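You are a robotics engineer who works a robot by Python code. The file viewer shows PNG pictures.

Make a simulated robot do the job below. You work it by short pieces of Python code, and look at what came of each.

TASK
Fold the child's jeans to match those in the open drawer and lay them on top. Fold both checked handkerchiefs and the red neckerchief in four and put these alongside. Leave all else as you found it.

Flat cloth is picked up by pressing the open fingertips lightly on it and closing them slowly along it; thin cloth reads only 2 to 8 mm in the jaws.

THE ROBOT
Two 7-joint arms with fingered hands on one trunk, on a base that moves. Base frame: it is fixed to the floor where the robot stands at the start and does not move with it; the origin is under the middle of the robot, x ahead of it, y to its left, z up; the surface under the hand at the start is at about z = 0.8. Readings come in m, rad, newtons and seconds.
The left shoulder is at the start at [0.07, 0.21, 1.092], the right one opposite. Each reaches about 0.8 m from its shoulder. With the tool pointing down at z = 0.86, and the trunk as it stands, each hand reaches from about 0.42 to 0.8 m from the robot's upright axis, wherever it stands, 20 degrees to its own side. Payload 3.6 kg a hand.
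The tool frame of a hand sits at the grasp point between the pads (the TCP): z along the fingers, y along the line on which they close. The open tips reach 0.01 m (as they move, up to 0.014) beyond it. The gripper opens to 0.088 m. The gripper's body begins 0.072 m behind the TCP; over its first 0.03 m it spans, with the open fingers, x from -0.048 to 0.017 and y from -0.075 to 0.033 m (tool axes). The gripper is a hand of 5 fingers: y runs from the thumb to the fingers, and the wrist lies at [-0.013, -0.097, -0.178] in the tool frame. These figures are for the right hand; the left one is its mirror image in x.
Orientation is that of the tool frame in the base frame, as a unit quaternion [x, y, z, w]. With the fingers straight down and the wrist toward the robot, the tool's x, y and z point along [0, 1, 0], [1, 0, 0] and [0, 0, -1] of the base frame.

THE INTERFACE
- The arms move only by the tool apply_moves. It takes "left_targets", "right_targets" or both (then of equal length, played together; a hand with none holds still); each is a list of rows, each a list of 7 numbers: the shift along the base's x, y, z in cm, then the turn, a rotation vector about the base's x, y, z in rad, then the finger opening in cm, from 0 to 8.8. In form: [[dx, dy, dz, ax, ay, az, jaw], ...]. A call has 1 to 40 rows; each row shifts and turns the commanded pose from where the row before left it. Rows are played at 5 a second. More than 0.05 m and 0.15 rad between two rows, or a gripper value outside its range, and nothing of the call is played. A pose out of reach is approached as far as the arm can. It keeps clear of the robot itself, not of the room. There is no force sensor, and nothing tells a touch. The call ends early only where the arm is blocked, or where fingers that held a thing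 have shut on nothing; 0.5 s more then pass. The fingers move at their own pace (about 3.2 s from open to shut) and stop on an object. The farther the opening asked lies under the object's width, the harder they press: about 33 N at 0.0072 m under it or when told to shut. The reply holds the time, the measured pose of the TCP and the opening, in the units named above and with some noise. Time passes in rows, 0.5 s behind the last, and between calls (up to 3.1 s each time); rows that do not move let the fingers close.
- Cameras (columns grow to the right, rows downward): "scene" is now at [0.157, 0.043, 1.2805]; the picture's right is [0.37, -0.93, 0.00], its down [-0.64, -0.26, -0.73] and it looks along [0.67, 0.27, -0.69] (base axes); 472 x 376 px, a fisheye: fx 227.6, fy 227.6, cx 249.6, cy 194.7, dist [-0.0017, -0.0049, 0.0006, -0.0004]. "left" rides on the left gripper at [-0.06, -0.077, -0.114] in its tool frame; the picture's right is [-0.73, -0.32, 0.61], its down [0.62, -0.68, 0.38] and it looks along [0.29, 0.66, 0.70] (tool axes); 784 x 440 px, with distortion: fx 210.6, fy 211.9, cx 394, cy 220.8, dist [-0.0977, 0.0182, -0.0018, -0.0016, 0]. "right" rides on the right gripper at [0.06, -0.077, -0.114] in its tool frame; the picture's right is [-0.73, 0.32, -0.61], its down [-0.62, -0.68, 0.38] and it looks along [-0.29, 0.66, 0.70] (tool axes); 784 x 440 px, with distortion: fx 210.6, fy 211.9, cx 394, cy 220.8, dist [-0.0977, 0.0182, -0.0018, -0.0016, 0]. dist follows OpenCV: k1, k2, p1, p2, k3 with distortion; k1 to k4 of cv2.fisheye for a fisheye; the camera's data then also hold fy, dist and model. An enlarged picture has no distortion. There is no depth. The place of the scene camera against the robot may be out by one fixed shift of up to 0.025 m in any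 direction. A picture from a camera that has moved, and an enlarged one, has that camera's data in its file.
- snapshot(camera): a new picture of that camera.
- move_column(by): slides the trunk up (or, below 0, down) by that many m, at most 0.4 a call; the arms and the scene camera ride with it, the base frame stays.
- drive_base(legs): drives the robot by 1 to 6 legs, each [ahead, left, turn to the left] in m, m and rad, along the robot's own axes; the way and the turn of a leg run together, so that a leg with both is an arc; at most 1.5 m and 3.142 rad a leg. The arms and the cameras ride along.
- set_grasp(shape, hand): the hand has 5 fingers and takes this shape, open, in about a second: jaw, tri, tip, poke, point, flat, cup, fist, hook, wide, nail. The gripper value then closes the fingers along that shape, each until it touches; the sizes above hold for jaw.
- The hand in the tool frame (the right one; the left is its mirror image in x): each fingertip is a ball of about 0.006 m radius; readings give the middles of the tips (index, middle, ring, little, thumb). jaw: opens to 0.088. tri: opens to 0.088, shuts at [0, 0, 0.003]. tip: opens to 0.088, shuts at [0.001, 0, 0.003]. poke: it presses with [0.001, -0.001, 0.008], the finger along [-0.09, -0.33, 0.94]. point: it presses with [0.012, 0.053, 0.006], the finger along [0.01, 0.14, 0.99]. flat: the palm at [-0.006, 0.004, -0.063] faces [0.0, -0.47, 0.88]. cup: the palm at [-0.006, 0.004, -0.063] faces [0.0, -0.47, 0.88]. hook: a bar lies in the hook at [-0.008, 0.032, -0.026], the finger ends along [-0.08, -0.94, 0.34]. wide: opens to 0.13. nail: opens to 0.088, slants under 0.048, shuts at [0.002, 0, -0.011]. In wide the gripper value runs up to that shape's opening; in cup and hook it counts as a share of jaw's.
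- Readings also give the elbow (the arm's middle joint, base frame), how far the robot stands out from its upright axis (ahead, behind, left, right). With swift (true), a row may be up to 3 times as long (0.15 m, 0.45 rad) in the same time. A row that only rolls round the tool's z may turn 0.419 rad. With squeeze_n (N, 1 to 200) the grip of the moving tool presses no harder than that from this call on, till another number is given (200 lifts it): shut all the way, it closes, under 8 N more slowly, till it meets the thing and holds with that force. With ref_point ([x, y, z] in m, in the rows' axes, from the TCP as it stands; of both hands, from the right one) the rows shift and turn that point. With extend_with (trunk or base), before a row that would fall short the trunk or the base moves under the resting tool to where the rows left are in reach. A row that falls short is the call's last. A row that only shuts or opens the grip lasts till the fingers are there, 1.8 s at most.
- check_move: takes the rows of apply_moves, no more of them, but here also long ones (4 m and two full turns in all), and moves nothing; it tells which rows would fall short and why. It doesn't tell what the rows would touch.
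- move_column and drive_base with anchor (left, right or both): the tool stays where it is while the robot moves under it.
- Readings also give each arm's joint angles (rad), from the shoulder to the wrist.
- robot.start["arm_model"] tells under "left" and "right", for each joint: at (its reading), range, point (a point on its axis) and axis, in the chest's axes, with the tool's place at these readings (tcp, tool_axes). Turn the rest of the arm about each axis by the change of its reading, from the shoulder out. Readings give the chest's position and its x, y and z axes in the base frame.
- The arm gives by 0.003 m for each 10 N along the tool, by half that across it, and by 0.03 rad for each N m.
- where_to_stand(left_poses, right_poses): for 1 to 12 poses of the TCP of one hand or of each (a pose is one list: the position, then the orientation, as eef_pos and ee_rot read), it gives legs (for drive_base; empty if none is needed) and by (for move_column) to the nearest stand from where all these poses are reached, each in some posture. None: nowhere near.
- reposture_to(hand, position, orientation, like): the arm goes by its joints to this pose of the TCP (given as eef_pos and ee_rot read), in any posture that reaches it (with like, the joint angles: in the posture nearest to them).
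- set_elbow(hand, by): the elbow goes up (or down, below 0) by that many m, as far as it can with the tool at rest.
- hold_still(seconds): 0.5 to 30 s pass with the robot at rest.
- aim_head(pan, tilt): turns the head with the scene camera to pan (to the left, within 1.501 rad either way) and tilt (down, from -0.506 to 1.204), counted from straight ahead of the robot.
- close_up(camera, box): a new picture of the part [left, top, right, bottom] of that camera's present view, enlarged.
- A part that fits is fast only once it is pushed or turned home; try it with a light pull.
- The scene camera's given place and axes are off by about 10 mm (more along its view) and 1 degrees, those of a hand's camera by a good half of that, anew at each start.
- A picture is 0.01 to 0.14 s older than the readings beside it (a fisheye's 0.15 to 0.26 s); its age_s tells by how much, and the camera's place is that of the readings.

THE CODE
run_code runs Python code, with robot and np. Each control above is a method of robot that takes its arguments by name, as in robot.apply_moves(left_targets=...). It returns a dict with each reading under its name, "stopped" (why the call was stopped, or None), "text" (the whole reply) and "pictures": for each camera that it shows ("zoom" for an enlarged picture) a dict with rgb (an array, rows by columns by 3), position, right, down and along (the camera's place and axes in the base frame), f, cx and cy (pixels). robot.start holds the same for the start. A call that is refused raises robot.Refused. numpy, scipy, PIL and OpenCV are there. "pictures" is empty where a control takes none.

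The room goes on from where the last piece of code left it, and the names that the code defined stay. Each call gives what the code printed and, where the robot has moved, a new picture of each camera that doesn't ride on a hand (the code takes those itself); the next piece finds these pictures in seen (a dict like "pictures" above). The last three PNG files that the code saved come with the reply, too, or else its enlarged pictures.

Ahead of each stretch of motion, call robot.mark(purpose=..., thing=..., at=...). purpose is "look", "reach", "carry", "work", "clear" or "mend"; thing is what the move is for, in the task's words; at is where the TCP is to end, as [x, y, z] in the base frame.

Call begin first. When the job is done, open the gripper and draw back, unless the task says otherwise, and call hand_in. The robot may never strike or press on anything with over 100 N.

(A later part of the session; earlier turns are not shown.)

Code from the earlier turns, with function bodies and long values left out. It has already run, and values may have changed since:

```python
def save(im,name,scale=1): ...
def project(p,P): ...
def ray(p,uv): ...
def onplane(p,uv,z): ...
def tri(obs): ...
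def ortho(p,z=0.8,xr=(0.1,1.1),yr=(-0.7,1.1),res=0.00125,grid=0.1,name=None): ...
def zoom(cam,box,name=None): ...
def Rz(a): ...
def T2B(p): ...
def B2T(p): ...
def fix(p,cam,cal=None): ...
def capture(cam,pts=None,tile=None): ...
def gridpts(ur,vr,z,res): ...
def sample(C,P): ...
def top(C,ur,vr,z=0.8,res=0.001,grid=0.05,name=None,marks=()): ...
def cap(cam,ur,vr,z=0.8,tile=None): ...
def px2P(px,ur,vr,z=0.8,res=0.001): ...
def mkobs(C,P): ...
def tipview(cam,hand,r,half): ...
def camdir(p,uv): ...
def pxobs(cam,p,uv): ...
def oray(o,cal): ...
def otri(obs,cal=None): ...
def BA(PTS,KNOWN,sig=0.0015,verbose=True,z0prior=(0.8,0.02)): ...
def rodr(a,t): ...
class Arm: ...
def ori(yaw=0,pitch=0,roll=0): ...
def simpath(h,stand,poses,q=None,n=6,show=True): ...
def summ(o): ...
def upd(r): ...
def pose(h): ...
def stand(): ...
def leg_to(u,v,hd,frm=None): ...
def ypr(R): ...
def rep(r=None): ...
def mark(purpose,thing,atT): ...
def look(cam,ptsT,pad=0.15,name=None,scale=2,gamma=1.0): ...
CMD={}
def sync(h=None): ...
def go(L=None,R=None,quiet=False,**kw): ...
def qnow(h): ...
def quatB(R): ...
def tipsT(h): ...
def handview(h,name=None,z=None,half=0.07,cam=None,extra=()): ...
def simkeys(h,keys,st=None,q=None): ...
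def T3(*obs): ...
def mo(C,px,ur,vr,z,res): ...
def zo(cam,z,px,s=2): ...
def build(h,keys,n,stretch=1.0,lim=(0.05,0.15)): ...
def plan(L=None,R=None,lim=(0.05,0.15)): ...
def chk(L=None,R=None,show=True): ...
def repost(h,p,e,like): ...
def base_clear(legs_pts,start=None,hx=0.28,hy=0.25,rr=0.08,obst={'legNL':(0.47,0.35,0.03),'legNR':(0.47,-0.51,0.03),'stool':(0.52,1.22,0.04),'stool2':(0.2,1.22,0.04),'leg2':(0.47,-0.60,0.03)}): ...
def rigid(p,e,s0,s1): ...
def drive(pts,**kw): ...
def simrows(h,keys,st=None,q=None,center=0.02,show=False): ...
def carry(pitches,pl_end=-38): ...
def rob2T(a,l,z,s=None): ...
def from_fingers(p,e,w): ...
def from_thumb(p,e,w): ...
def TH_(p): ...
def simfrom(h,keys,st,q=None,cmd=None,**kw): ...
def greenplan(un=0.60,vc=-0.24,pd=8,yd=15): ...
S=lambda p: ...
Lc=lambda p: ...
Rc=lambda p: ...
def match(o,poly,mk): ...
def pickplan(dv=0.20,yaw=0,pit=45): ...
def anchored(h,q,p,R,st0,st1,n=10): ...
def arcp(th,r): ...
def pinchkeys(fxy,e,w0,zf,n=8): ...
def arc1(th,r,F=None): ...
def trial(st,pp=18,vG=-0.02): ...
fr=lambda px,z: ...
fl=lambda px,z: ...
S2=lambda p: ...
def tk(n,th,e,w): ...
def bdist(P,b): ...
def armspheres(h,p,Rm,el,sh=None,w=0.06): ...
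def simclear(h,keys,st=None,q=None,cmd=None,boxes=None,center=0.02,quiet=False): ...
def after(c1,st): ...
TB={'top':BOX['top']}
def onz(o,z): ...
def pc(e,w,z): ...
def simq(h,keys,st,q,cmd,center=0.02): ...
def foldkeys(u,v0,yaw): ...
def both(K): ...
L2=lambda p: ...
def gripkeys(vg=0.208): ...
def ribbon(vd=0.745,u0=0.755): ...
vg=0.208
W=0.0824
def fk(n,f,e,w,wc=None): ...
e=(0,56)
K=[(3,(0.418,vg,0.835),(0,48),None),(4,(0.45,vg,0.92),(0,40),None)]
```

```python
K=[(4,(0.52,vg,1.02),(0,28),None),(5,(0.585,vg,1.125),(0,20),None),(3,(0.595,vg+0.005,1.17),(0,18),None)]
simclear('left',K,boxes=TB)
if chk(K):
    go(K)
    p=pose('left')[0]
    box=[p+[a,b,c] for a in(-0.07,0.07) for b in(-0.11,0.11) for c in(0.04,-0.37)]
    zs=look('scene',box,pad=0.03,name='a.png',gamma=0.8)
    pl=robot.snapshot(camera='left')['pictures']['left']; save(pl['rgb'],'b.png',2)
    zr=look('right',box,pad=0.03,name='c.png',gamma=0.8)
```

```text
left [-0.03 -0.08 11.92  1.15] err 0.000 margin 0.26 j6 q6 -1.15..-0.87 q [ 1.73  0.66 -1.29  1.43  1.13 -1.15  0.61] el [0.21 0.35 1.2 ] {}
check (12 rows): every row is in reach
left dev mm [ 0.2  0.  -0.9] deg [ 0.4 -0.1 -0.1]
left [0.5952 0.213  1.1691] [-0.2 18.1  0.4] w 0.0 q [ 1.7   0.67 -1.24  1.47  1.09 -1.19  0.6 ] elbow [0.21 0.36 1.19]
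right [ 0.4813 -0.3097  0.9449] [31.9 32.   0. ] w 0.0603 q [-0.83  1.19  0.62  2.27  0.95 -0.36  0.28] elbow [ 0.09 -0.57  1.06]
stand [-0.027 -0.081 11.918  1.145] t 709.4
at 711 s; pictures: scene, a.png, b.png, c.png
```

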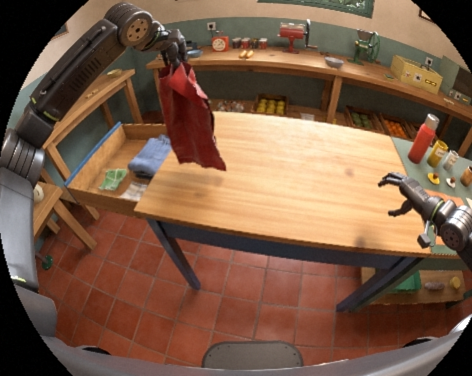

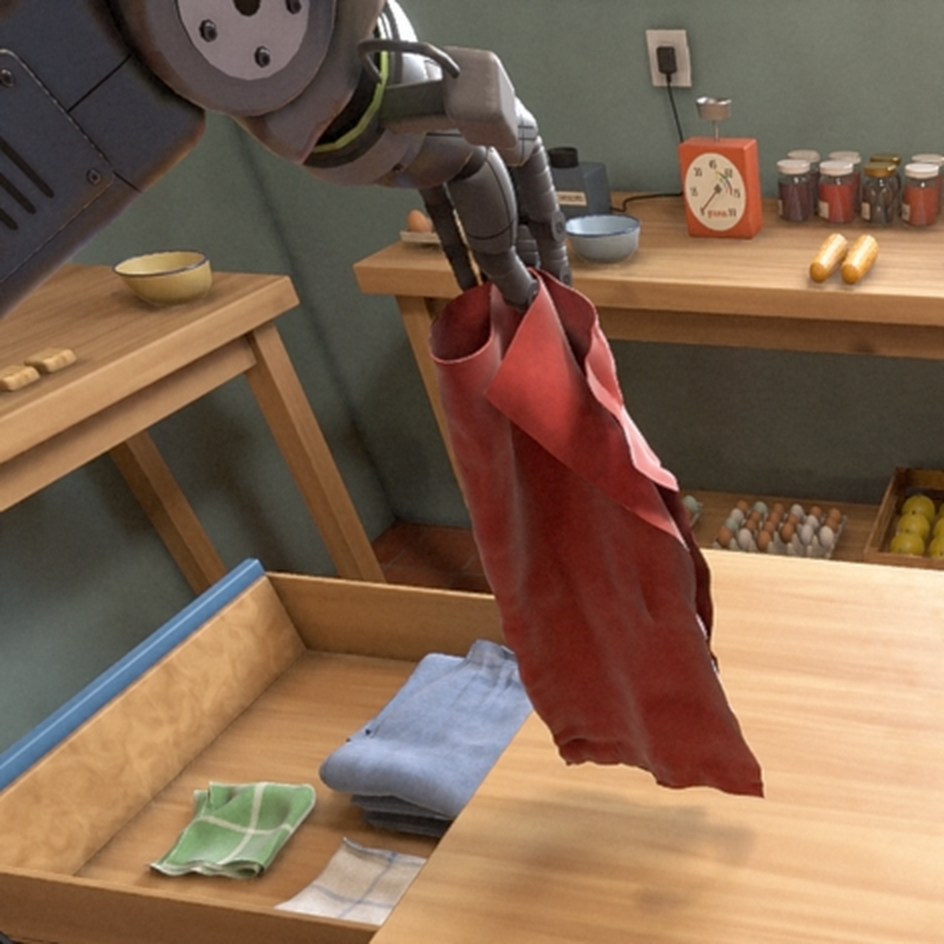

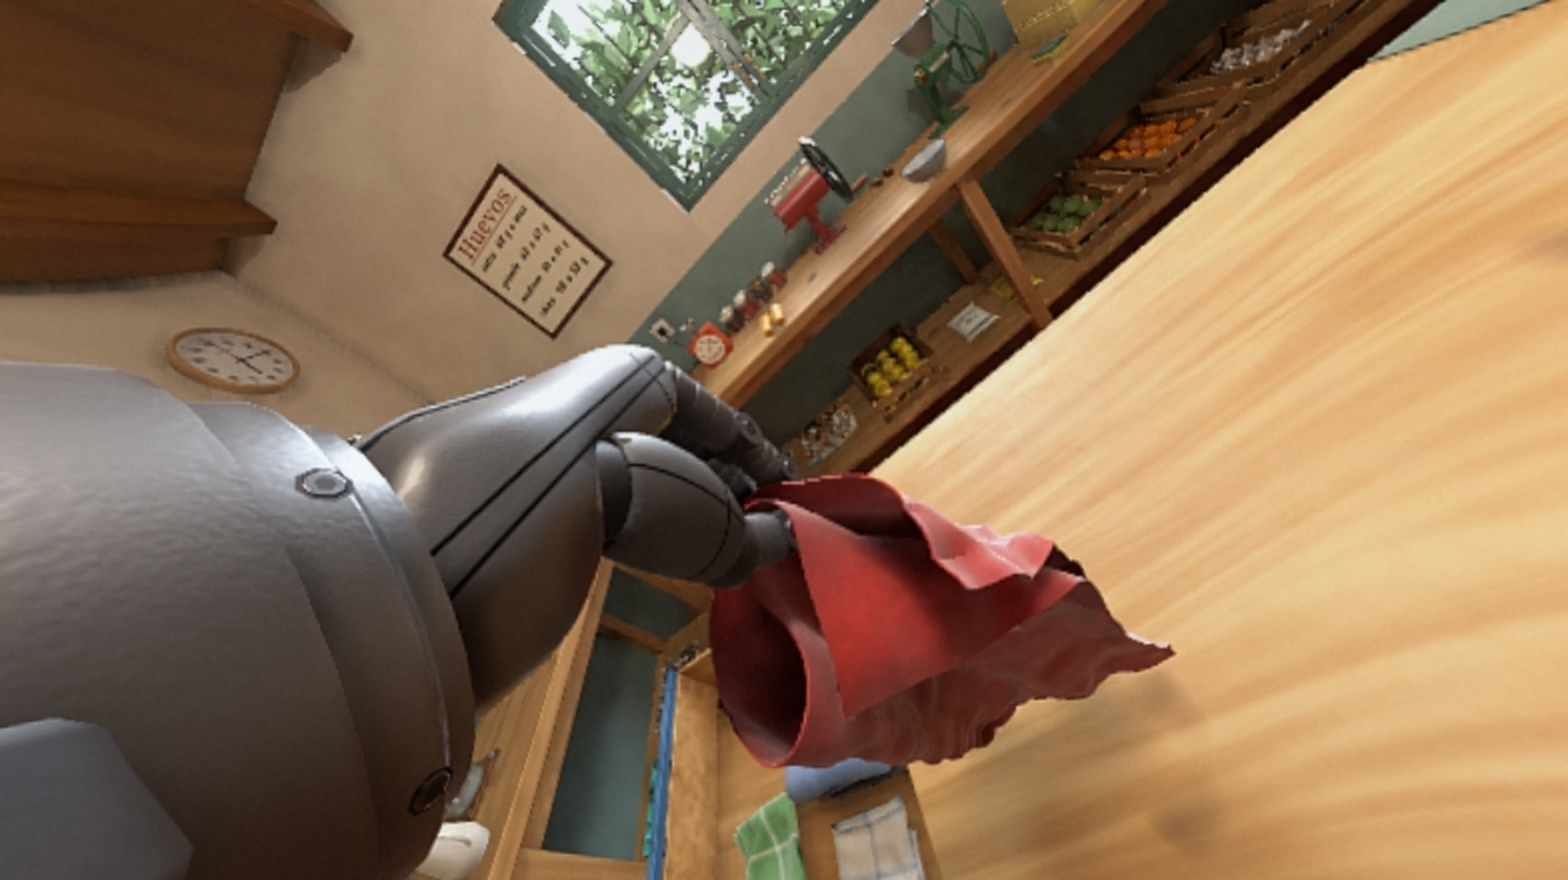

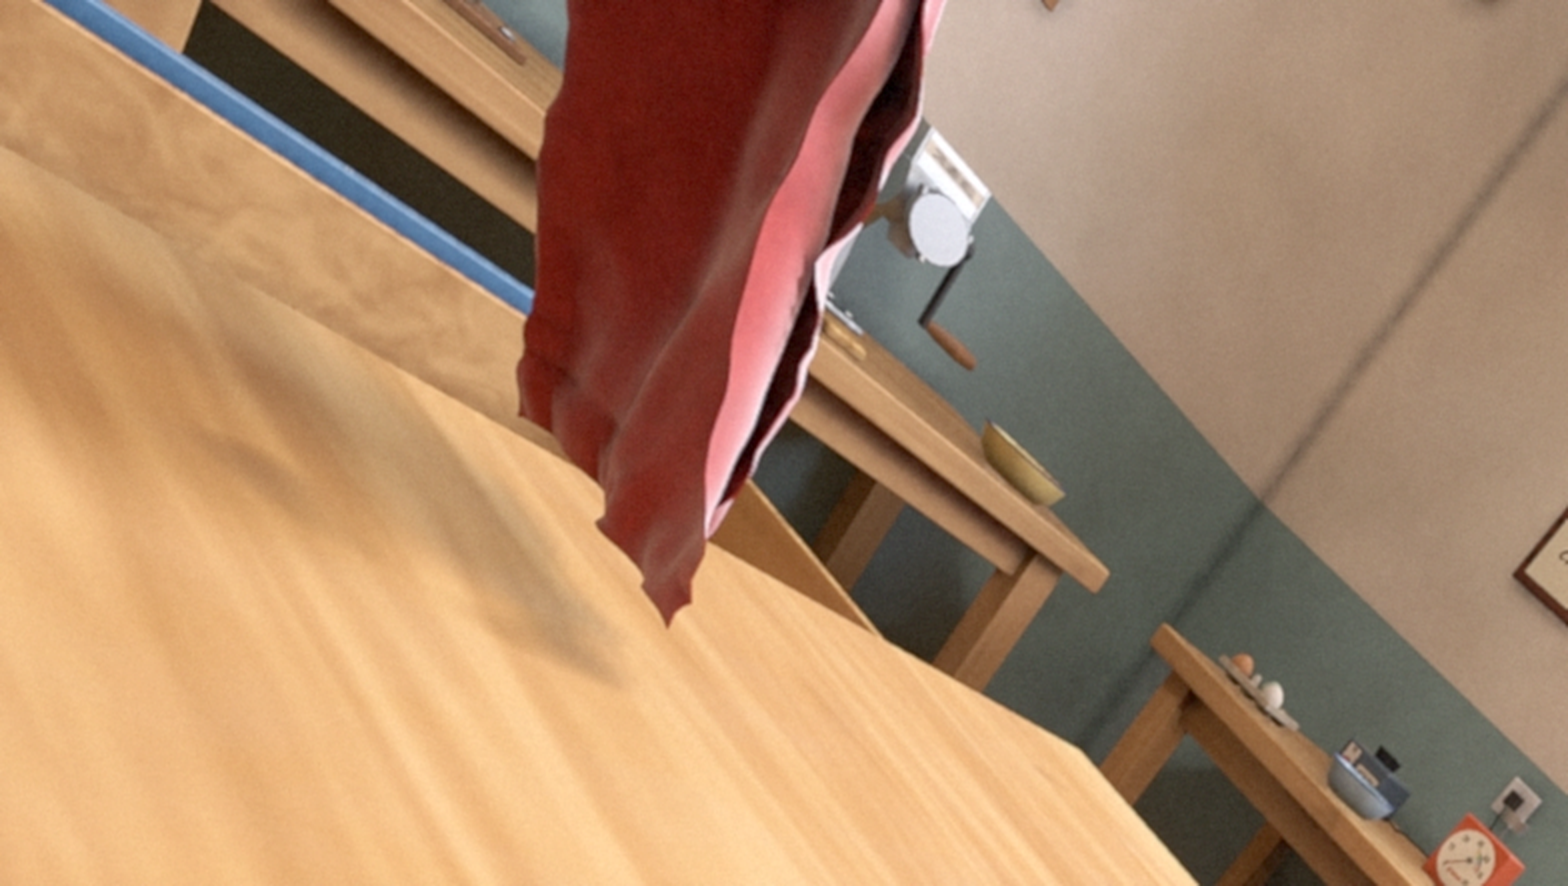

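```python
p=pose('left')[0]
zl=look('left',[p+[a,b,c] for a in(-0.07,0.07) for b in(-0.11,0.11) for c in(0.0,-0.37)],pad=0.03,name='b.png',gamma=0.7)
D,er=T3(S((763,796)),Rc((668,628))); print('D',D,D-p,er)
D,er=T3(S((566,765)),Rc((520,415))); print('spine end',D,D-p,er)
D,er=T3(S((672,788)),Rc((598,523))); print('mid',D,D-p,er)
def nfold(vd=0.745,ue=0.935):
    return [(6,(ue,vd,1.00),(0,22),None),(3,(ue-0.02,vd,0.965),(0,22),None),(4,(ue-0.09,vd,0.90),(0,22),None),(4,(ue-0.165,vd,0.825),(0,20),None),(3,(ue-0.15,vd,0.795),(0,16),None),(3,(ue-0.09,vd,0.755),(0,12),None),(3,(ue-0.045,vd,0.705),(0,8),None),(3,(ue-0.03,vd,0.668),(0,8),None),(2,None,None,0.035),(4,(ue-0.05,vd,0.80),(0,18),0.05)]
for st in [(0.135,0.585,0,1.145),(0.16,0.61,0,1.145),(0.19,0.65,0,1.145),(0.19,0.65,3,1.145),(0.16,0.61,0,1.10),(0.17,0.62,-4,1.10),(0.22,0.68,0,1.145)]:
    print('arrive',after(CMD['left'],st)[0].round(3),base_clear([(0.06,0.42,3),st[:3]])[1])
    simclear('left',nfold(),st=st)
```

```text
D [0.607 0.132 0.836] [ 0.01175791 -0.08100944 -0.3331    ] [3. 3.]
spine end [0.616 0.301 0.834] [ 0.02075791  0.08799056 -0.3351    ] [2.5 2.5]
mid [0.608 0.206 0.835] [ 0.01275791 -0.00700944 -0.3341    ] [0. 0.]
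arrive [0.805 0.745 1.17 ] {'legNL': 0.04, 'legNR': 0.301, 'stool': 0.38, 'stool2': 0.345, 'leg2': 0.373}
left [0.14 0.58 0.   1.14] err 0.069 margin 0.00 j4 q6 -1.12..-0.23 q [ 1.22 -0.05 -2.13  0.03  1.85 -0.27  0.3 ] el [0.48 0.75 1.03] {'far': (0.034, 'little', 30), 'front': (0.059, 'palm', 31), 'jeans': (0.049, 'cam', 28)}
arrive [0.83 0.77 1.17] {'legNL': 0.03, 'legNR': 0.301, 'stool': 0.348, 'stool2': 0.32, 'leg2': 0.373}
left [0.16 0.61 0.   1.14] err 0.047 margin 0.07 j3 q6 -1.13..-0.22 q [ 1.54  0.21 -2.42  0.99  0.54 -0.47  1.93] el [0.53 0.87 1.12] {'far': (0.034, 'little', 30), 'front': (0.059, 'palm', 31), 'jeans': (0.049, 'cam', 28)}
arrive [0.86 0.81 1.17] {'legNL': 0.024, 'legNR': 0.301, 'stool': 0.301, 'stool2': 0.28, 'leg2': 0.373}
left [0.19 0.65 0.   1.14] err 0.026 margin 0.03 j3 q6 -1.17..-0.27 q [ 1.58  0.19 -2.4   1.16  0.49 -0.62  2.02] el [0.56 0.9  1.13] {'far': (0.034, 'little', 30), 'front': (0.059, 'palm', 31), 'jeans': (0.049, 'cam', 28)}
arrive [0.85  0.844 1.17 ] {'legNL': 0.021, 'legNR': 0.301, 'stool': 0.294, 'stool2': 0.279, 'leg2': 0.373}
left [0.19 0.65 3.   1.14] err 0.040 margin 0.00 j3 q6 -1.15..-0.26 q [ 1.55  0.11 -2.39  1.08  0.53 -0.59  1.97] el [0.55 0.89 1.12] {'far': (0.034, 'little', 30), 'front': (0.059, 'palm', 31), 'jeans': (0.049, 'cam', 28)}
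arrive [0.83  0.77  1.125] {'legNL': 0.03, 'legNR': 0.301, 'stool': 0.348, 'stool2': 0.32, 'leg2': 0.373}
left [0.16 0.61 0.   1.1 ] err 0.057 margin 0.00 j4 q6 -1.14..-0.31 q [ 1.29 -0.1  -2.15  0.03  1.82 -0.4   0.36] el [0.51 0.76 1.  ] {'far': (0.034, 'little', 30), 'front': (0.059, 'palm', 31), 'jeans': (0.049, 'cam', 28)}
arrive [0.849 0.733 1.125] {'legNL': 0.031, 'legNR': 0.301, 'stool': 0.345, 'stool2': 0.311, 'leg2': 0.373}
left [ 0.17  0.62 -4.    1.1 ] err 0.000 margin 0.19 j4 q6 -1.15..-0.39 q [ 1.27  0.55 -1.6   1.27  0.41 -0.81  1.32] el [0.52 0.94 1.02] {'far': (0.034, 'little', 30), 'front': (0.059, 'palm', 31), 'jeans': (0.049, 'cam', 28)}
arrive [0.89 0.84 1.17] {'legNL': 0.018, 'legNR': 0.301, 'stool': 0.263, 'stool2': 0.25, 'leg2': 0.373}
left [0.22 0.68 0.   1.14] err 0.002 margin 0.12 j6 q6 -1.30..-0.38 q [ 1.19  0.37 -1.66  1.29  0.25 -0.92  1.5 ] el [0.56 0.97 1.03] {'far': (0.034, 'little', 30), 'front': (0.059, 'palm', 31), 'jeans': (0.049, 'cam', 28)}
at 711 s; pictures: b.png
```

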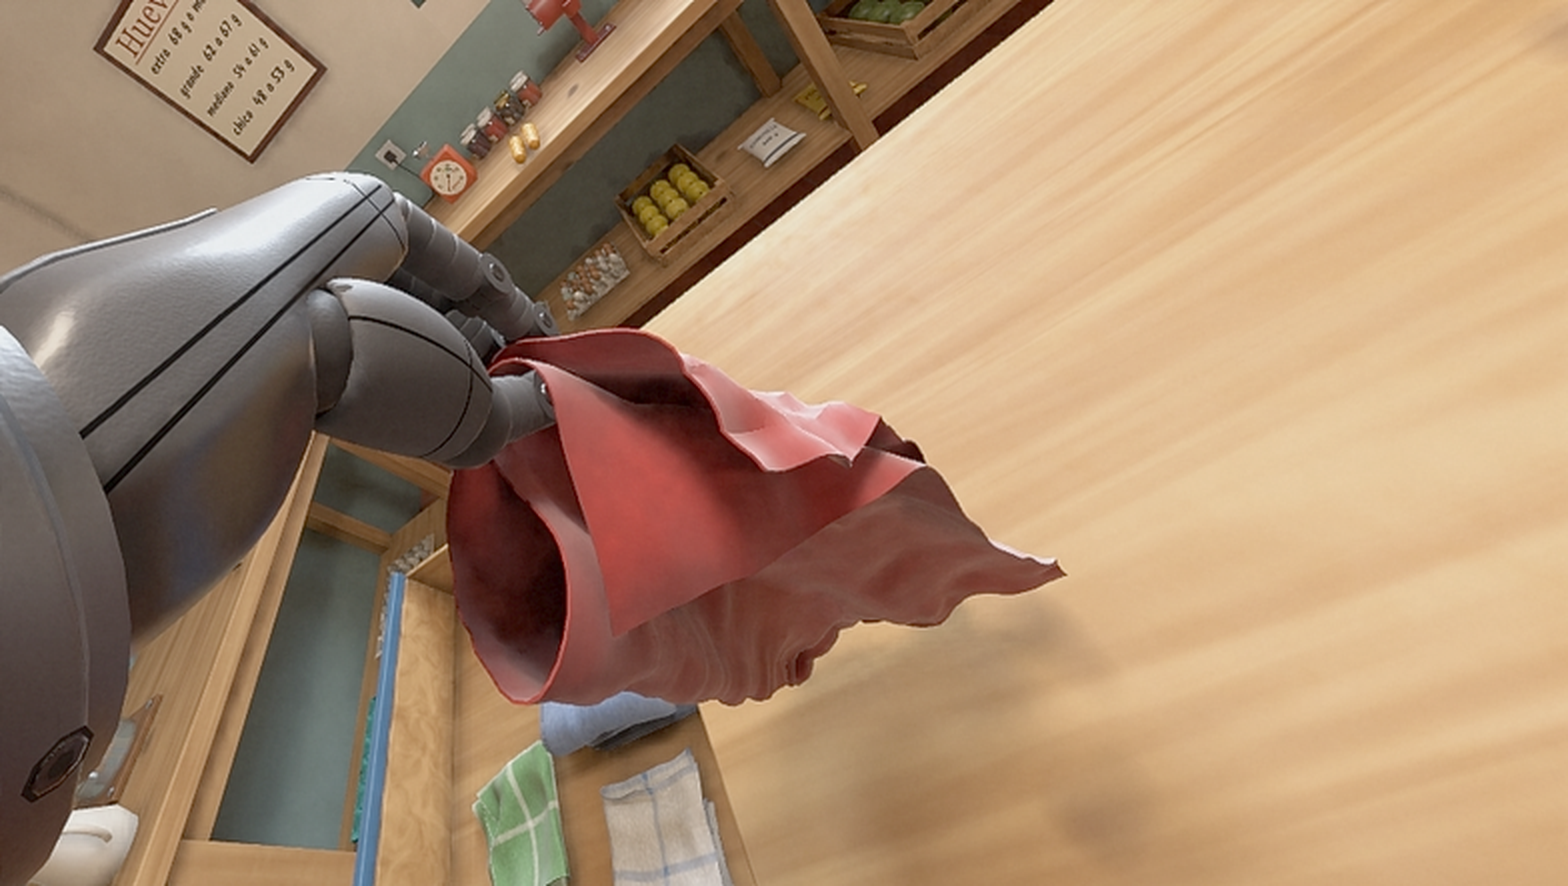

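```python
def nfold(vd=0.745,ue=0.93):
    return [(6,(ue-0.012,vd,1.00),(0,28),None),(3,(ue-0.03,vd,0.965),(0,28),None),(4,(ue-0.095,vd,0.90),(0,25),None),(4,(ue-0.165,vd,0.825),(0,20),None),(3,(ue-0.15,vd,0.795),(0,14),None),(3,(ue-0.09,vd,0.755),(0,8),None),(3,(ue-0.045,vd,0.705),(0,3),None),(3,(ue-0.03,vd,0.668),(0,0),None),(2,None,None,0.035),(4,(ue-0.05,vd,0.80),(0,12),0.05)]
for st in [(0.22,0.68,-4,1.145),(0.22,0.67,-8,1.145),(0.24,0.68,-6,1.145),(0.22,0.68,-4,1.09),(0.20,0.65,-8,1.10),(0.25,0.70,-2,1.12),(0.22,0.66,-12,1.145)]:
    print('arrive',after(CMD['left'],st)[0].round(3),base_clear([(0.08,0.52,2),st[:3]])[1])
    simclear('left',nfold(),st=st)
print(robot.hold_still.__doc__ if False else '')
```

```text
arrive [0.899 0.793 1.17 ] {'legNL': 0.036, 'legNR': 0.302, 'stool': 0.274, 'stool2': 0.247, 'leg2': 0.374}
left [ 0.22  0.68 -4.    1.14] err 0.000 margin 0.07 j6 q6 -1.34..-0.55 q [ 1.22  0.47 -1.66  1.36  0.41 -0.96  1.43] el [0.58 0.98 1.05] {'far': (0.034, 'little', 30), 'front': (0.059, 'palm', 31), 'jeans': (0.059, 'cam', 28)}
arrive [0.905 0.735 1.17 ] {'legNL': 0.032, 'legNR': 0.302, 'stool': 0.297, 'stool2': 0.252, 'leg2': 0.374}
left [ 0.22  0.67 -8.    1.14] err 0.000 margin 0.06 j6 q6 -1.35..-0.62 q [ 1.19  0.6  -1.62  1.45  0.39 -0.98  1.45] el [0.58 0.98 1.05] {'far': (0.034, 'little', 30), 'front': (0.059, 'palm', 31), 'jeans': (0.059, 'cam', 28)}
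arrive [0.923 0.769 1.17 ] {'legNL': 0.027, 'legNR': 0.302, 'stool': 0.277, 'stool2': 0.243, 'leg2': 0.374}
left [ 0.24  0.68 -6.    1.14] err 0.000 margin 0.00 j6 q6 -1.41..-0.67 q [ 1.2   0.56 -1.65  1.5   0.37 -1.03  1.49] el [0.6  0.99 1.04] {'far': (0.034, 'little', 30), 'front': (0.059, 'palm', 31), 'jeans': (0.059, 'cam', 28)}
arrive [0.899 0.793 1.115] {'legNL': 0.036, 'legNR': 0.302, 'stool': 0.274, 'stool2': 0.247, 'leg2': 0.374}
left [ 0.22  0.68 -4.    1.09] err 0.000 margin 0.01 j6 q6 -1.40..-0.72 q [ 1.36  0.51 -1.7   1.46  0.53 -1.02  1.42] el [0.59 0.99 1.03] {'far': (0.034, 'little', 30), 'front': (0.059, 'palm', 31), 'jeans': (0.059, 'cam', 28)}
arrive [0.885 0.715 1.125] {'legNL': 0.031, 'legNR': 0.302, 'stool': 0.321, 'stool2': 0.274, 'leg2': 0.374}
left [ 0.2   0.65 -8.    1.1 ] err 0.000 margin 0.10 j6 q6 -1.31..-0.67 q [ 1.29  0.65 -1.61  1.46  0.51 -0.97  1.35] el [0.57 0.98 1.03] {'far': (0.034, 'little', 30), 'front': (0.059, 'palm', 31), 'jeans': (0.059, 'cam', 28)}
arrive [0.925 0.836 1.145] {'legNL': 0.03, 'legNR': 0.302, 'stool': 0.243, 'stool2': 0.228, 'leg2': 0.374}
left [ 0.25  0.7  -2.    1.12] err 0.000 margin 0.00 j6 q6 -1.41..-0.66 q [ 1.45  0.4  -1.94  1.49  0.52 -1.    1.66] el [0.62 0.99 1.07] {'far': (0.034, 'little', 30), 'front': (0.059, 'palm', 31), 'jeans': (0.059, 'cam', 28)}
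arrive [0.908 0.677 1.17 ] {'legNL': 0.026, 'legNR': 0.302, 'stool': 0.32, 'stool2': 0.254, 'leg2': 0.374}
left [  0.22   0.66 -12.     1.14] err 0.000 margin 0.06 j6 q6 -1.35..-0.65 q [ 1.16  0.74 -1.59  1.54  0.37 -0.99  1.47] el [0.59 0.98 1.05] {'far': (0.034, 'little', 30), 'front': (0.059, 'palm', 31), 'jeans': (0.059, 'cam', 28)}
at 711 s; pictures: none, as the robot has not moved
```

```python
st=(0.205,0.655,-7,1.145)
simclear('left',nfold(),st=st)
print(after(CMD['right'],st)[0])
mark('carry','red neckerchief',(0.918,0.745,1.0))
drive([(0.08,0.51,0),st[:3]])
zs=look('scene',[(0.5,0.44,0.65),(0.98,0.44,0.65),(0.5,0.88,0.65),(0.98,0.88,0.75)],pad=0.03,name='a.png',gamma=0.8)
pl=robot.snapshot(camera='left')['pictures']['left']; save(pl['rgb'],'b.png',2)
pr=robot.snapshot(camera='right')['pictures']['right']; save(pr['rgb'],'c.png',2)
```

```text
left [ 0.2   0.66 -7.    1.14] err 0.000 margin 0.13 j6 q6 -1.28..-0.53 q [ 1.2   0.58 -1.62  1.37  0.42 -0.92  1.4 ] el [0.57 0.97 1.05] {'far': (0.034, 'little', 30), 'front': (0.059, 'palm', 31), 'jeans': (0.059, 'cam', 28)}
[0.61292675 0.27410645 0.9463    ]
{'legNL': 0.03, 'legNR': 0.302, 'stool': 0.311, 'stool2': 0.27, 'leg2': 0.374}
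left [0.892  0.7357 1.1682] [-19.1  18.1   0.2] w 0.0 q [ 1.7   0.67 -1.24  1.46  1.09 -1.18  0.61] elbow [0.58 1.   1.19]
right [0.6144 0.2783 0.9448] [13.  31.9 -0.1] w 0.0603 q [-0.83  1.19  0.62  2.27  0.95 -0.36  0.28] elbow [0.16 0.16 1.06]
stand [ 0.206  0.661 -6.99   1.145] t 715.6
at 719 s; pictures: scene, a.png, b.png, c.png
```

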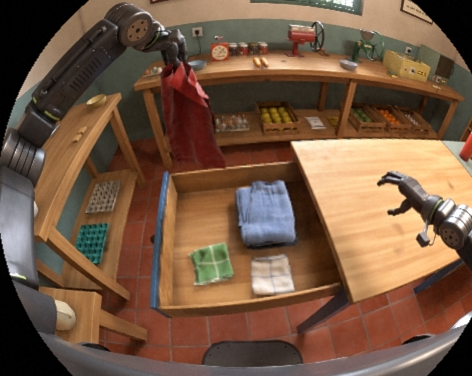

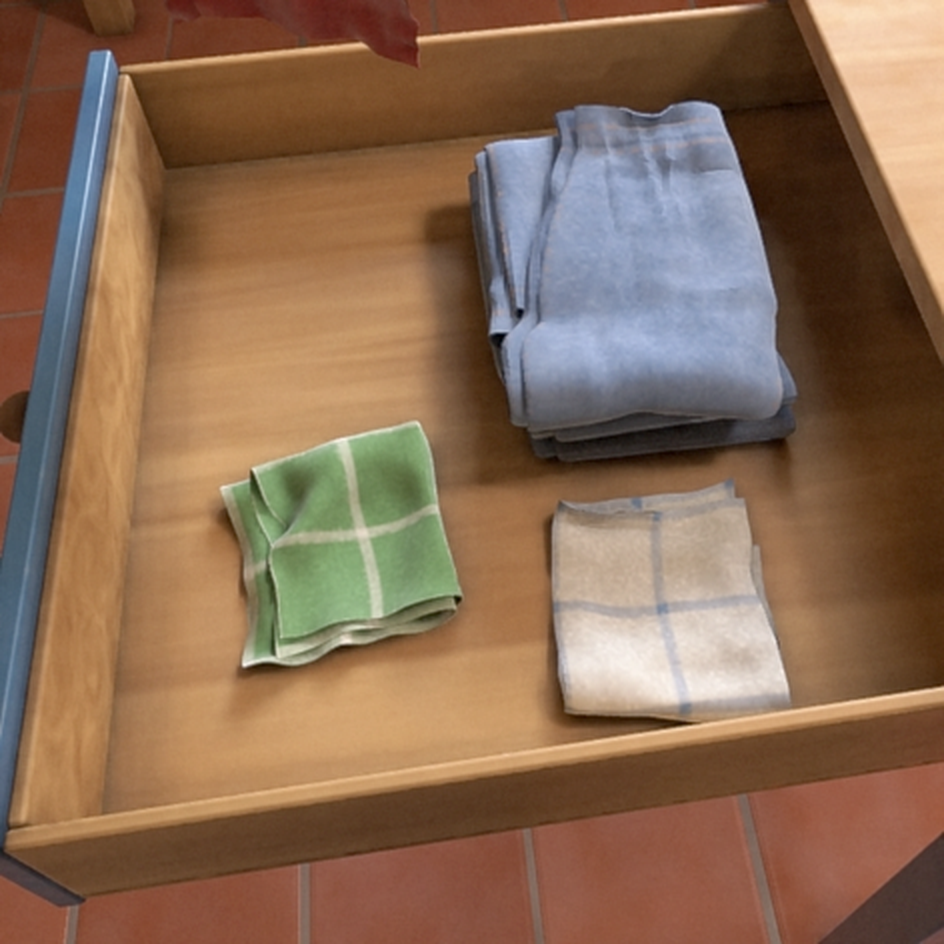

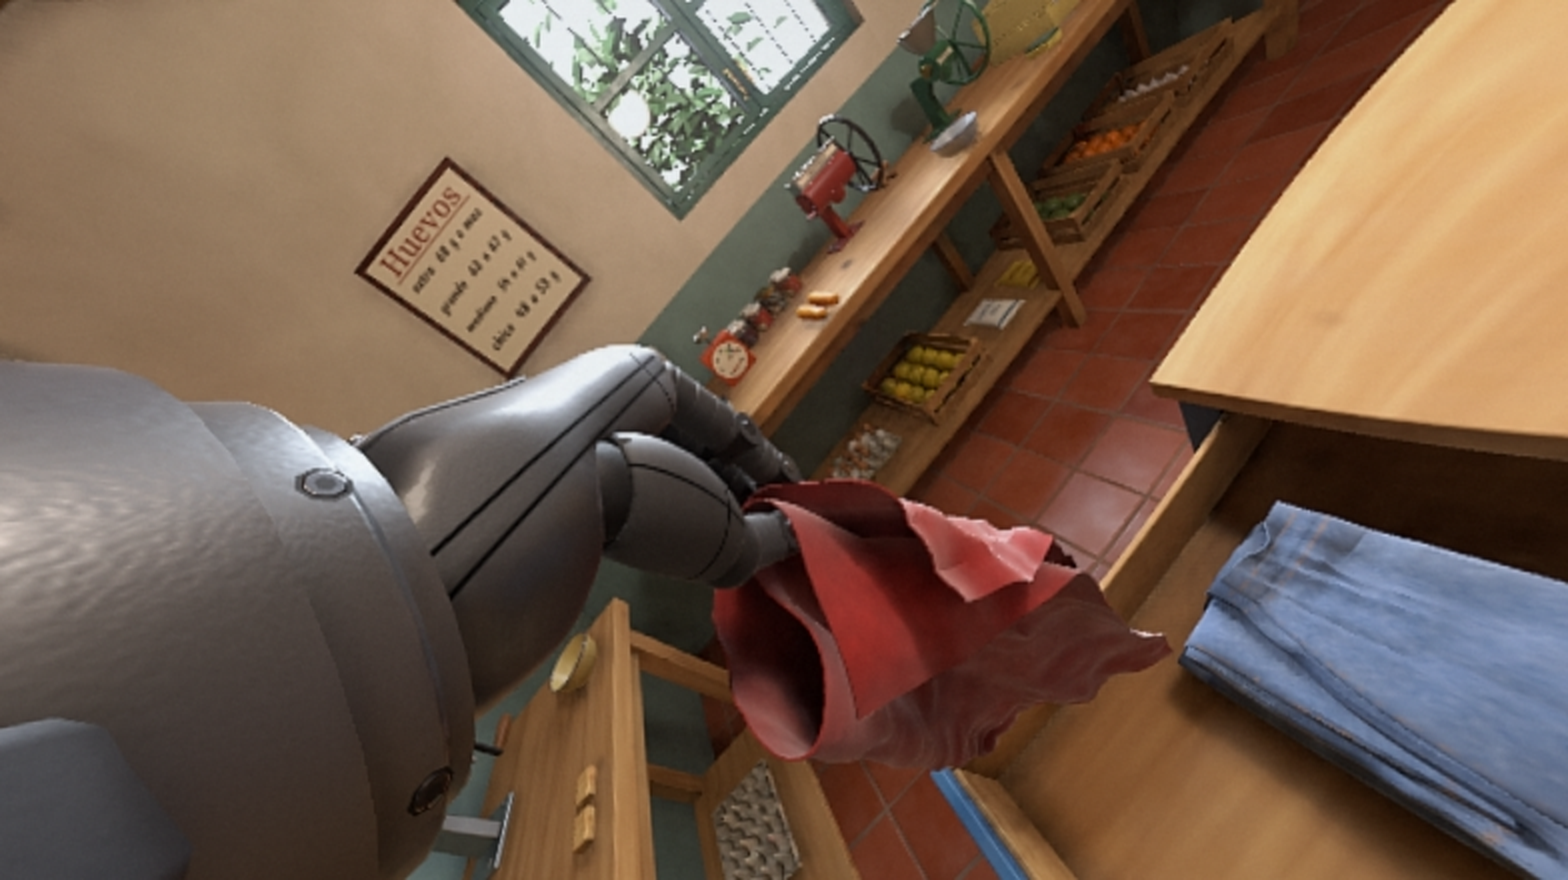

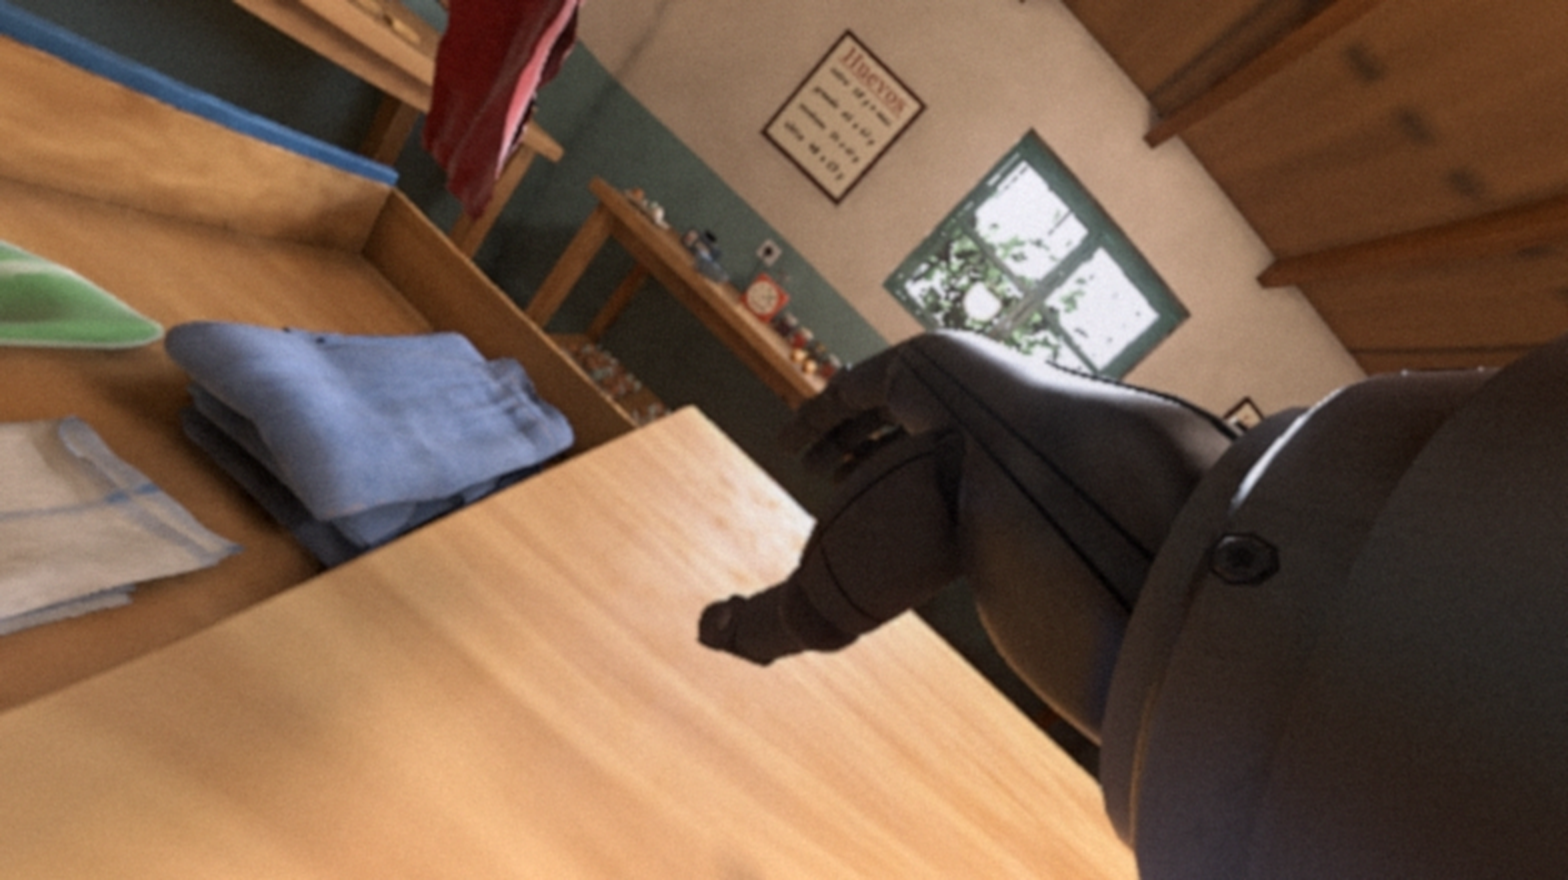

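```python
zf=0.6455
for n,p in dict(farleft=(165,168),farmid=(480,135),leftnear=(104,812),gfar=(418,422),gfarL=(222,487)).items(): print(n,onz(S(p),zf))
print('wall top corner',onz(S((130,73)),0.752))
for n,p,z in [('j far left',(476,155),0.70),('j bottom',(470,178),0.665),('j near',(512,420),0.70),('j mid',(490,335),0.70)]: print(n,onz(S(p),z))
print(tipsT('left').round(3))
```

```text
farleft [0.976 0.864 0.646]
farmid [0.976 0.618 0.646]
leftnear [0.523 0.859 0.646]
gfar [0.728 0.683 0.646]
gfarL [0.7   0.807 0.646]
wall top corner [0.971 0.861 0.752]
j far left [0.906 0.625 0.7  ]
j bottom [0.915 0.63  0.665]
j near [0.691 0.624 0.7  ]
j mid [0.753 0.631 0.7  ]
[[0.896 0.728 1.166]
 [0.9   0.744 1.167]
 [0.899 0.758 1.168]
 [0.903 0.77  1.179]
 [0.89  0.737 1.166]]
at 719 s; pictures: none, as the robot has not moved
```

```python
vd=0.743
K=[(5,(0.918,vd,1.06),(-3,25),None),(3,(0.930,vd,0.995),(0,27),None),(2,(0.922,vd,0.981),(0,27),None),(2,(0.903,vd,0.970),(0,27),None),(3,(0.868,vd,0.945),(0,26),None)]
simclear('left',K)
if chk(K):
    mark('carry','red neckerchief',K[-1][1])
    go(K)
    p=pose('left')[0]
    box=[(a,b,c) for a in(0.80,0.98) for b in(0.63,0.87) for c in(0.645,0.80)]
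    zs=look('scene',box,pad=0.03,name='a.png',gamma=0.7)
    zl=look('left',box,pad=0.03,name='b.png',gamma=0.7)
    zr=look('right',box+[p],pad=0.03,name='c.png',gamma=0.7)
```

```text
left [ 0.21  0.66 -6.99  1.14] err 0.000 margin 0.24 j6 q6 -1.18..-1.06 q [ 1.33  0.72 -1.51  1.76  0.29 -1.18  1.44] el [0.56 1.01 1.09] {}
check (15 rows): every row is in reach
left dev mm [-0.7 -0.9 -0.3] deg [ 0.2 -0.3 -0.1]
left [0.8673 0.7421 0.9447] [-0.2 26.3  0.2] w 0.0 q [ 1.26  0.74 -1.43  1.79  0.26 -1.21  1.4 ] elbow [0.56 1.01 1.07]
right [0.6134 0.2777 0.9449] [12.9 32.  -0. ] w 0.0603 q [-0.83  1.19  0.62  2.27  0.95 -0.36  0.29] elbow [0.16 0.16 1.06]
stand [ 0.206  0.661 -7.105  1.145] t 723.3
at 725 s; pictures: scene, a.png, b.png, c.png
```

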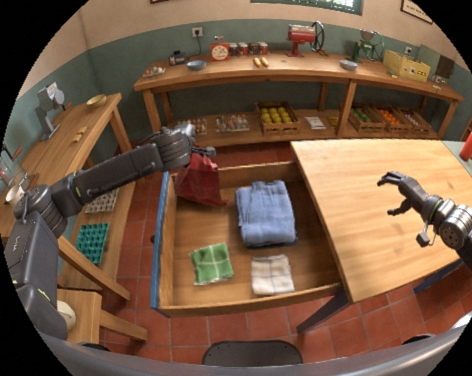

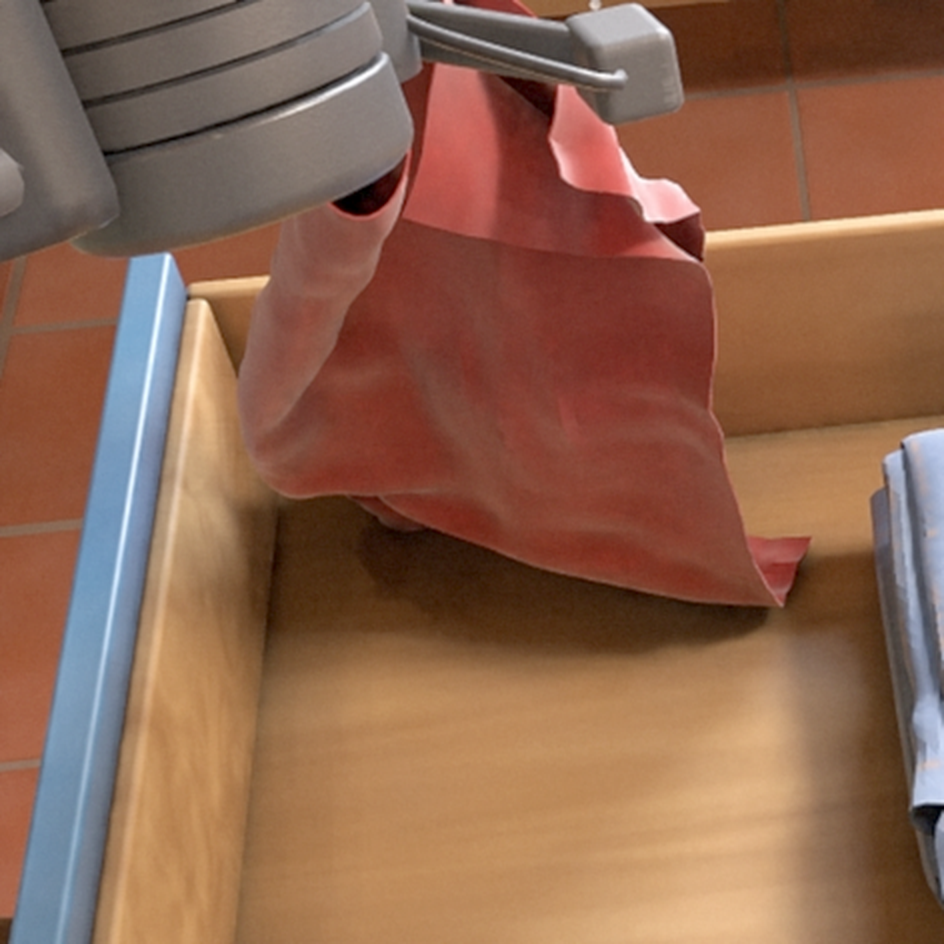

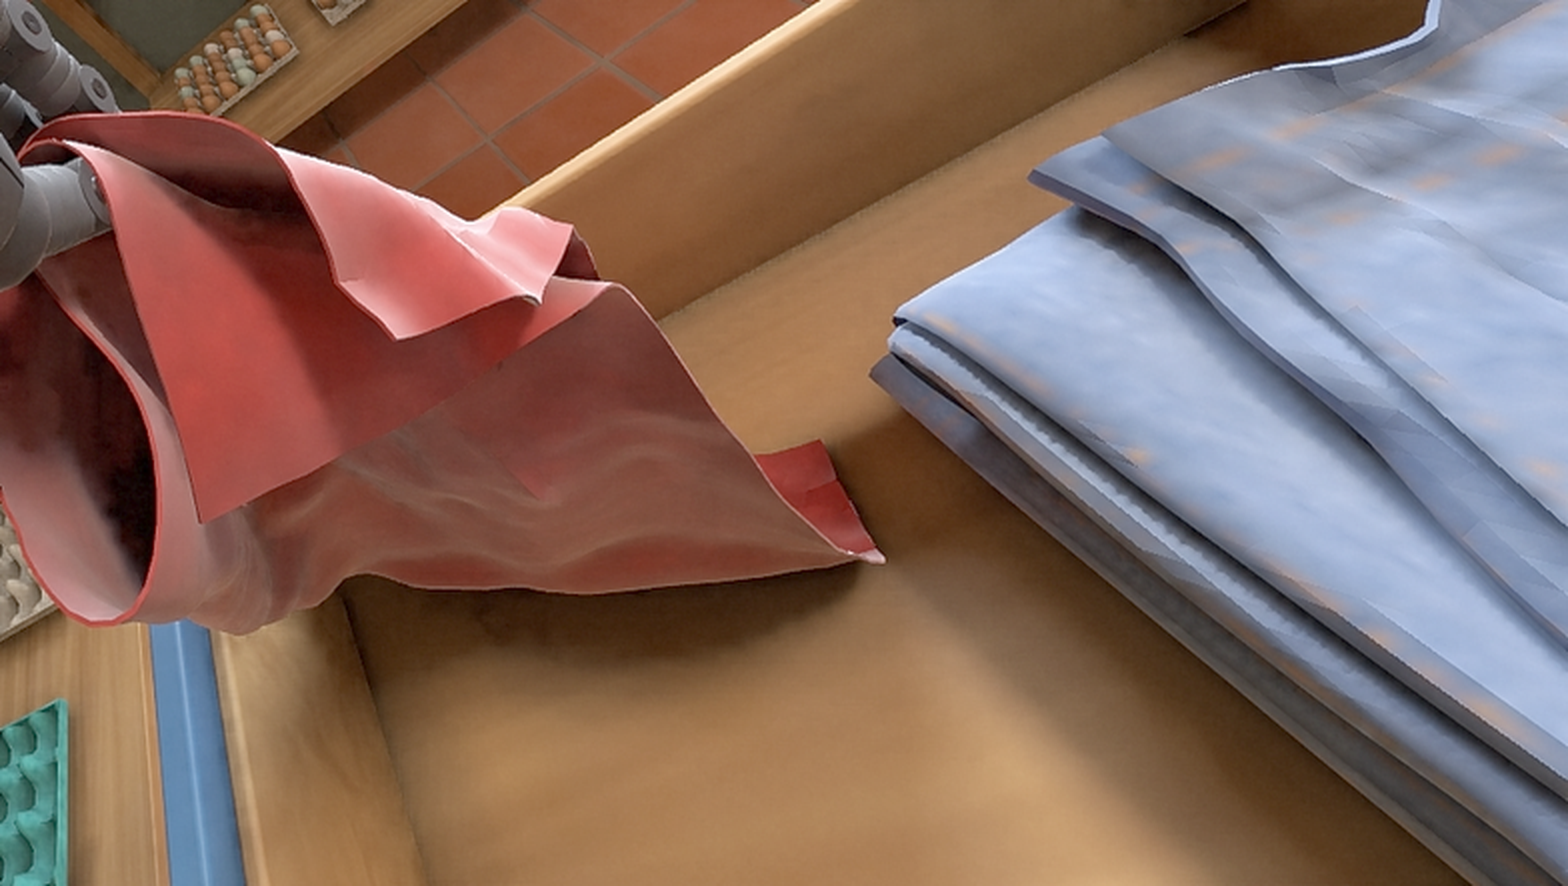

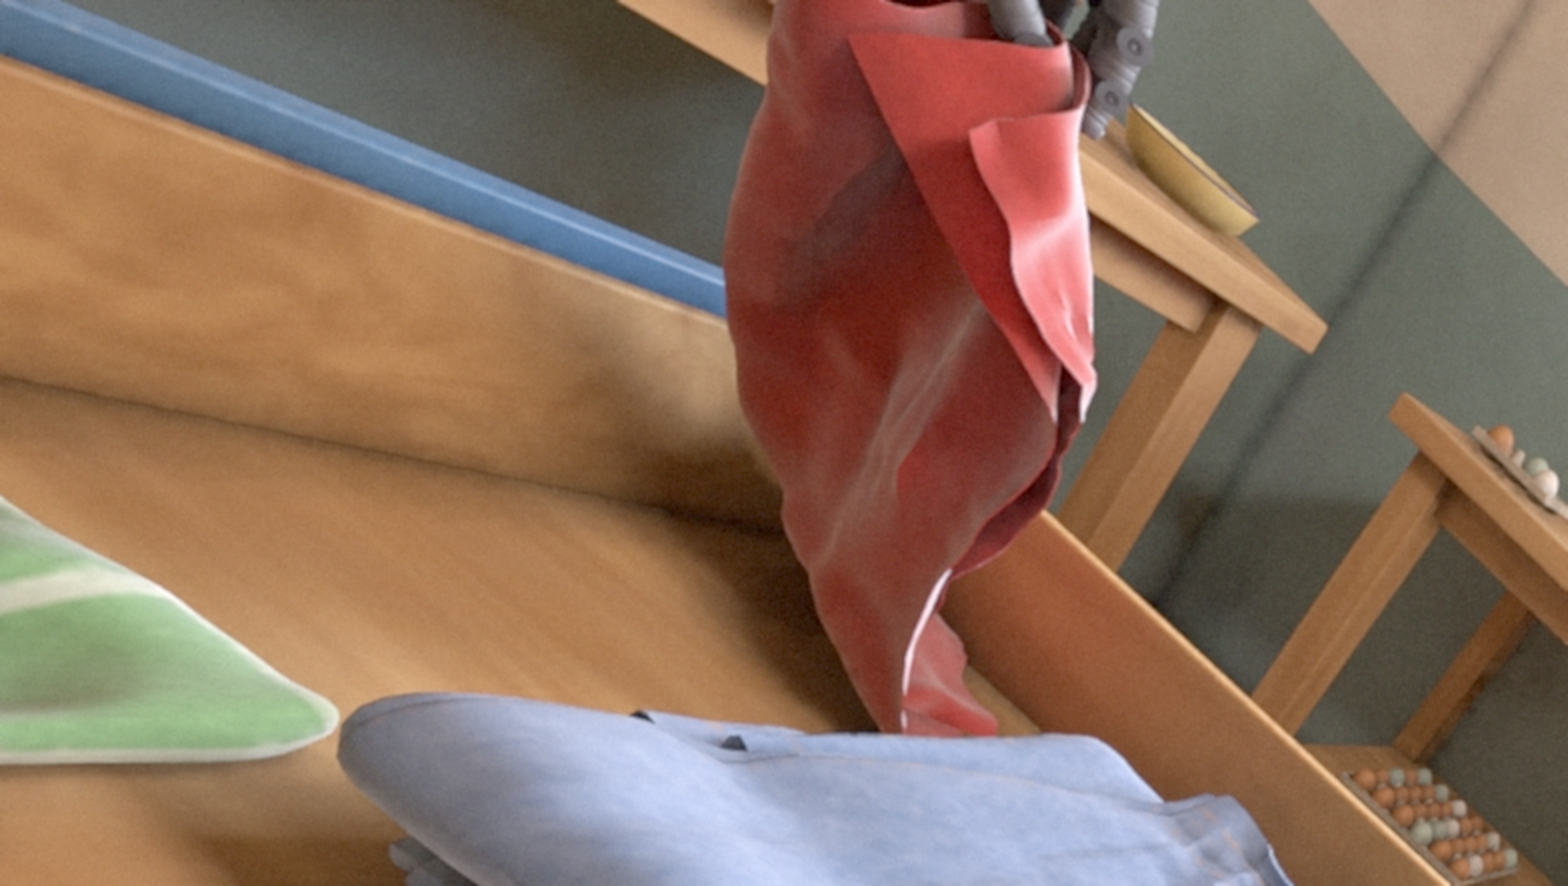

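```python
print('D',T3(S((810,537)),Lc((820,440))),onz(S((810,537)),0.649))
print('bend',T3(S((783,606)),Lc((885,562))))
print('spine foot',onz(S((405,529)),0.648))
print('spine bulge',onz(S((290,497)),0.72),onz(S((290,497)),0.70),onz(S((290,497)),0.74))
print('B',T3(Lc((200,520)),Rc((850,37))),'C',T3(Lc((397,338)),Rc((970,130))))
```

```text
D (array([0.9  , 0.656, 0.666]), array([0.3, 0.3])) [0.914 0.656 0.649]
bend (array([0.864, 0.668, 0.671]), array([0.6, 0.6]))
spine foot [0.941 0.812 0.648]
spine bulge [0.898 0.834 0.72 ] [0.916 0.841 0.7  ] [0.88  0.828 0.74 ]
B (array([0.812, 0.749, 0.916]), array([0., 0.])) C (array([0.818, 0.707, 0.921]), array([0.1, 0.1]))
at 725 s; pictures: none, as the robot has not moved
```

```python
K=[(3,(0.828,vd,0.905),(0,24),None),(3,(0.792,vd,0.865),(0,21),None),(3,(0.772,vd,0.828),(0,17),None)]
simclear('left',K)
if chk(K):
    mark('work','red neckerchief (second fold)',K[-1][1])
    go(K)
    p=pose('left')[0]
    box=[(a,b,c) for a in(0.72,0.98) for b in(0.63,0.87) for c in(0.645,0.80)]
    zs=look('scene',box,pad=0.03,name='a.png',gamma=0.7)
    zl=look('left',box,pad=0.0,name='b.png',gamma=0.7)
    zr=look('right',box+[p],pad=0.03,name='c.png',gamma=0.7)
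```

```text
left [ 0.21  0.66 -7.1   1.15] err 0.000 margin 0.13 j6 q6 -1.28..-1.21 q [ 1.08  0.77 -1.55  1.94  0.16 -1.27  1.57] el [0.53 1.03 1.03] {}
check (9 rows): every row is in reach
left dev mm [-1.1 -0.7 -0.2] deg [0.1 0.1 0. ]
left [0.7709 0.7423 0.8278] [ 0.  16.9  0.1] w 0.0 q [ 1.04  0.78 -1.52  1.96  0.14 -1.29  1.55] elbow [0.53 1.03 1.03]
right [0.6134 0.2777 0.945 ] [12.9 32.  -0. ] w 0.0603 q [-0.83  1.19  0.62  2.27  0.96 -0.36  0.28] elbow [0.16 0.16 1.06]
stand [ 0.206  0.661 -7.105  1.144] t 726.9
at 727 s; pictures: scene, a.png, b.png, c.png
```

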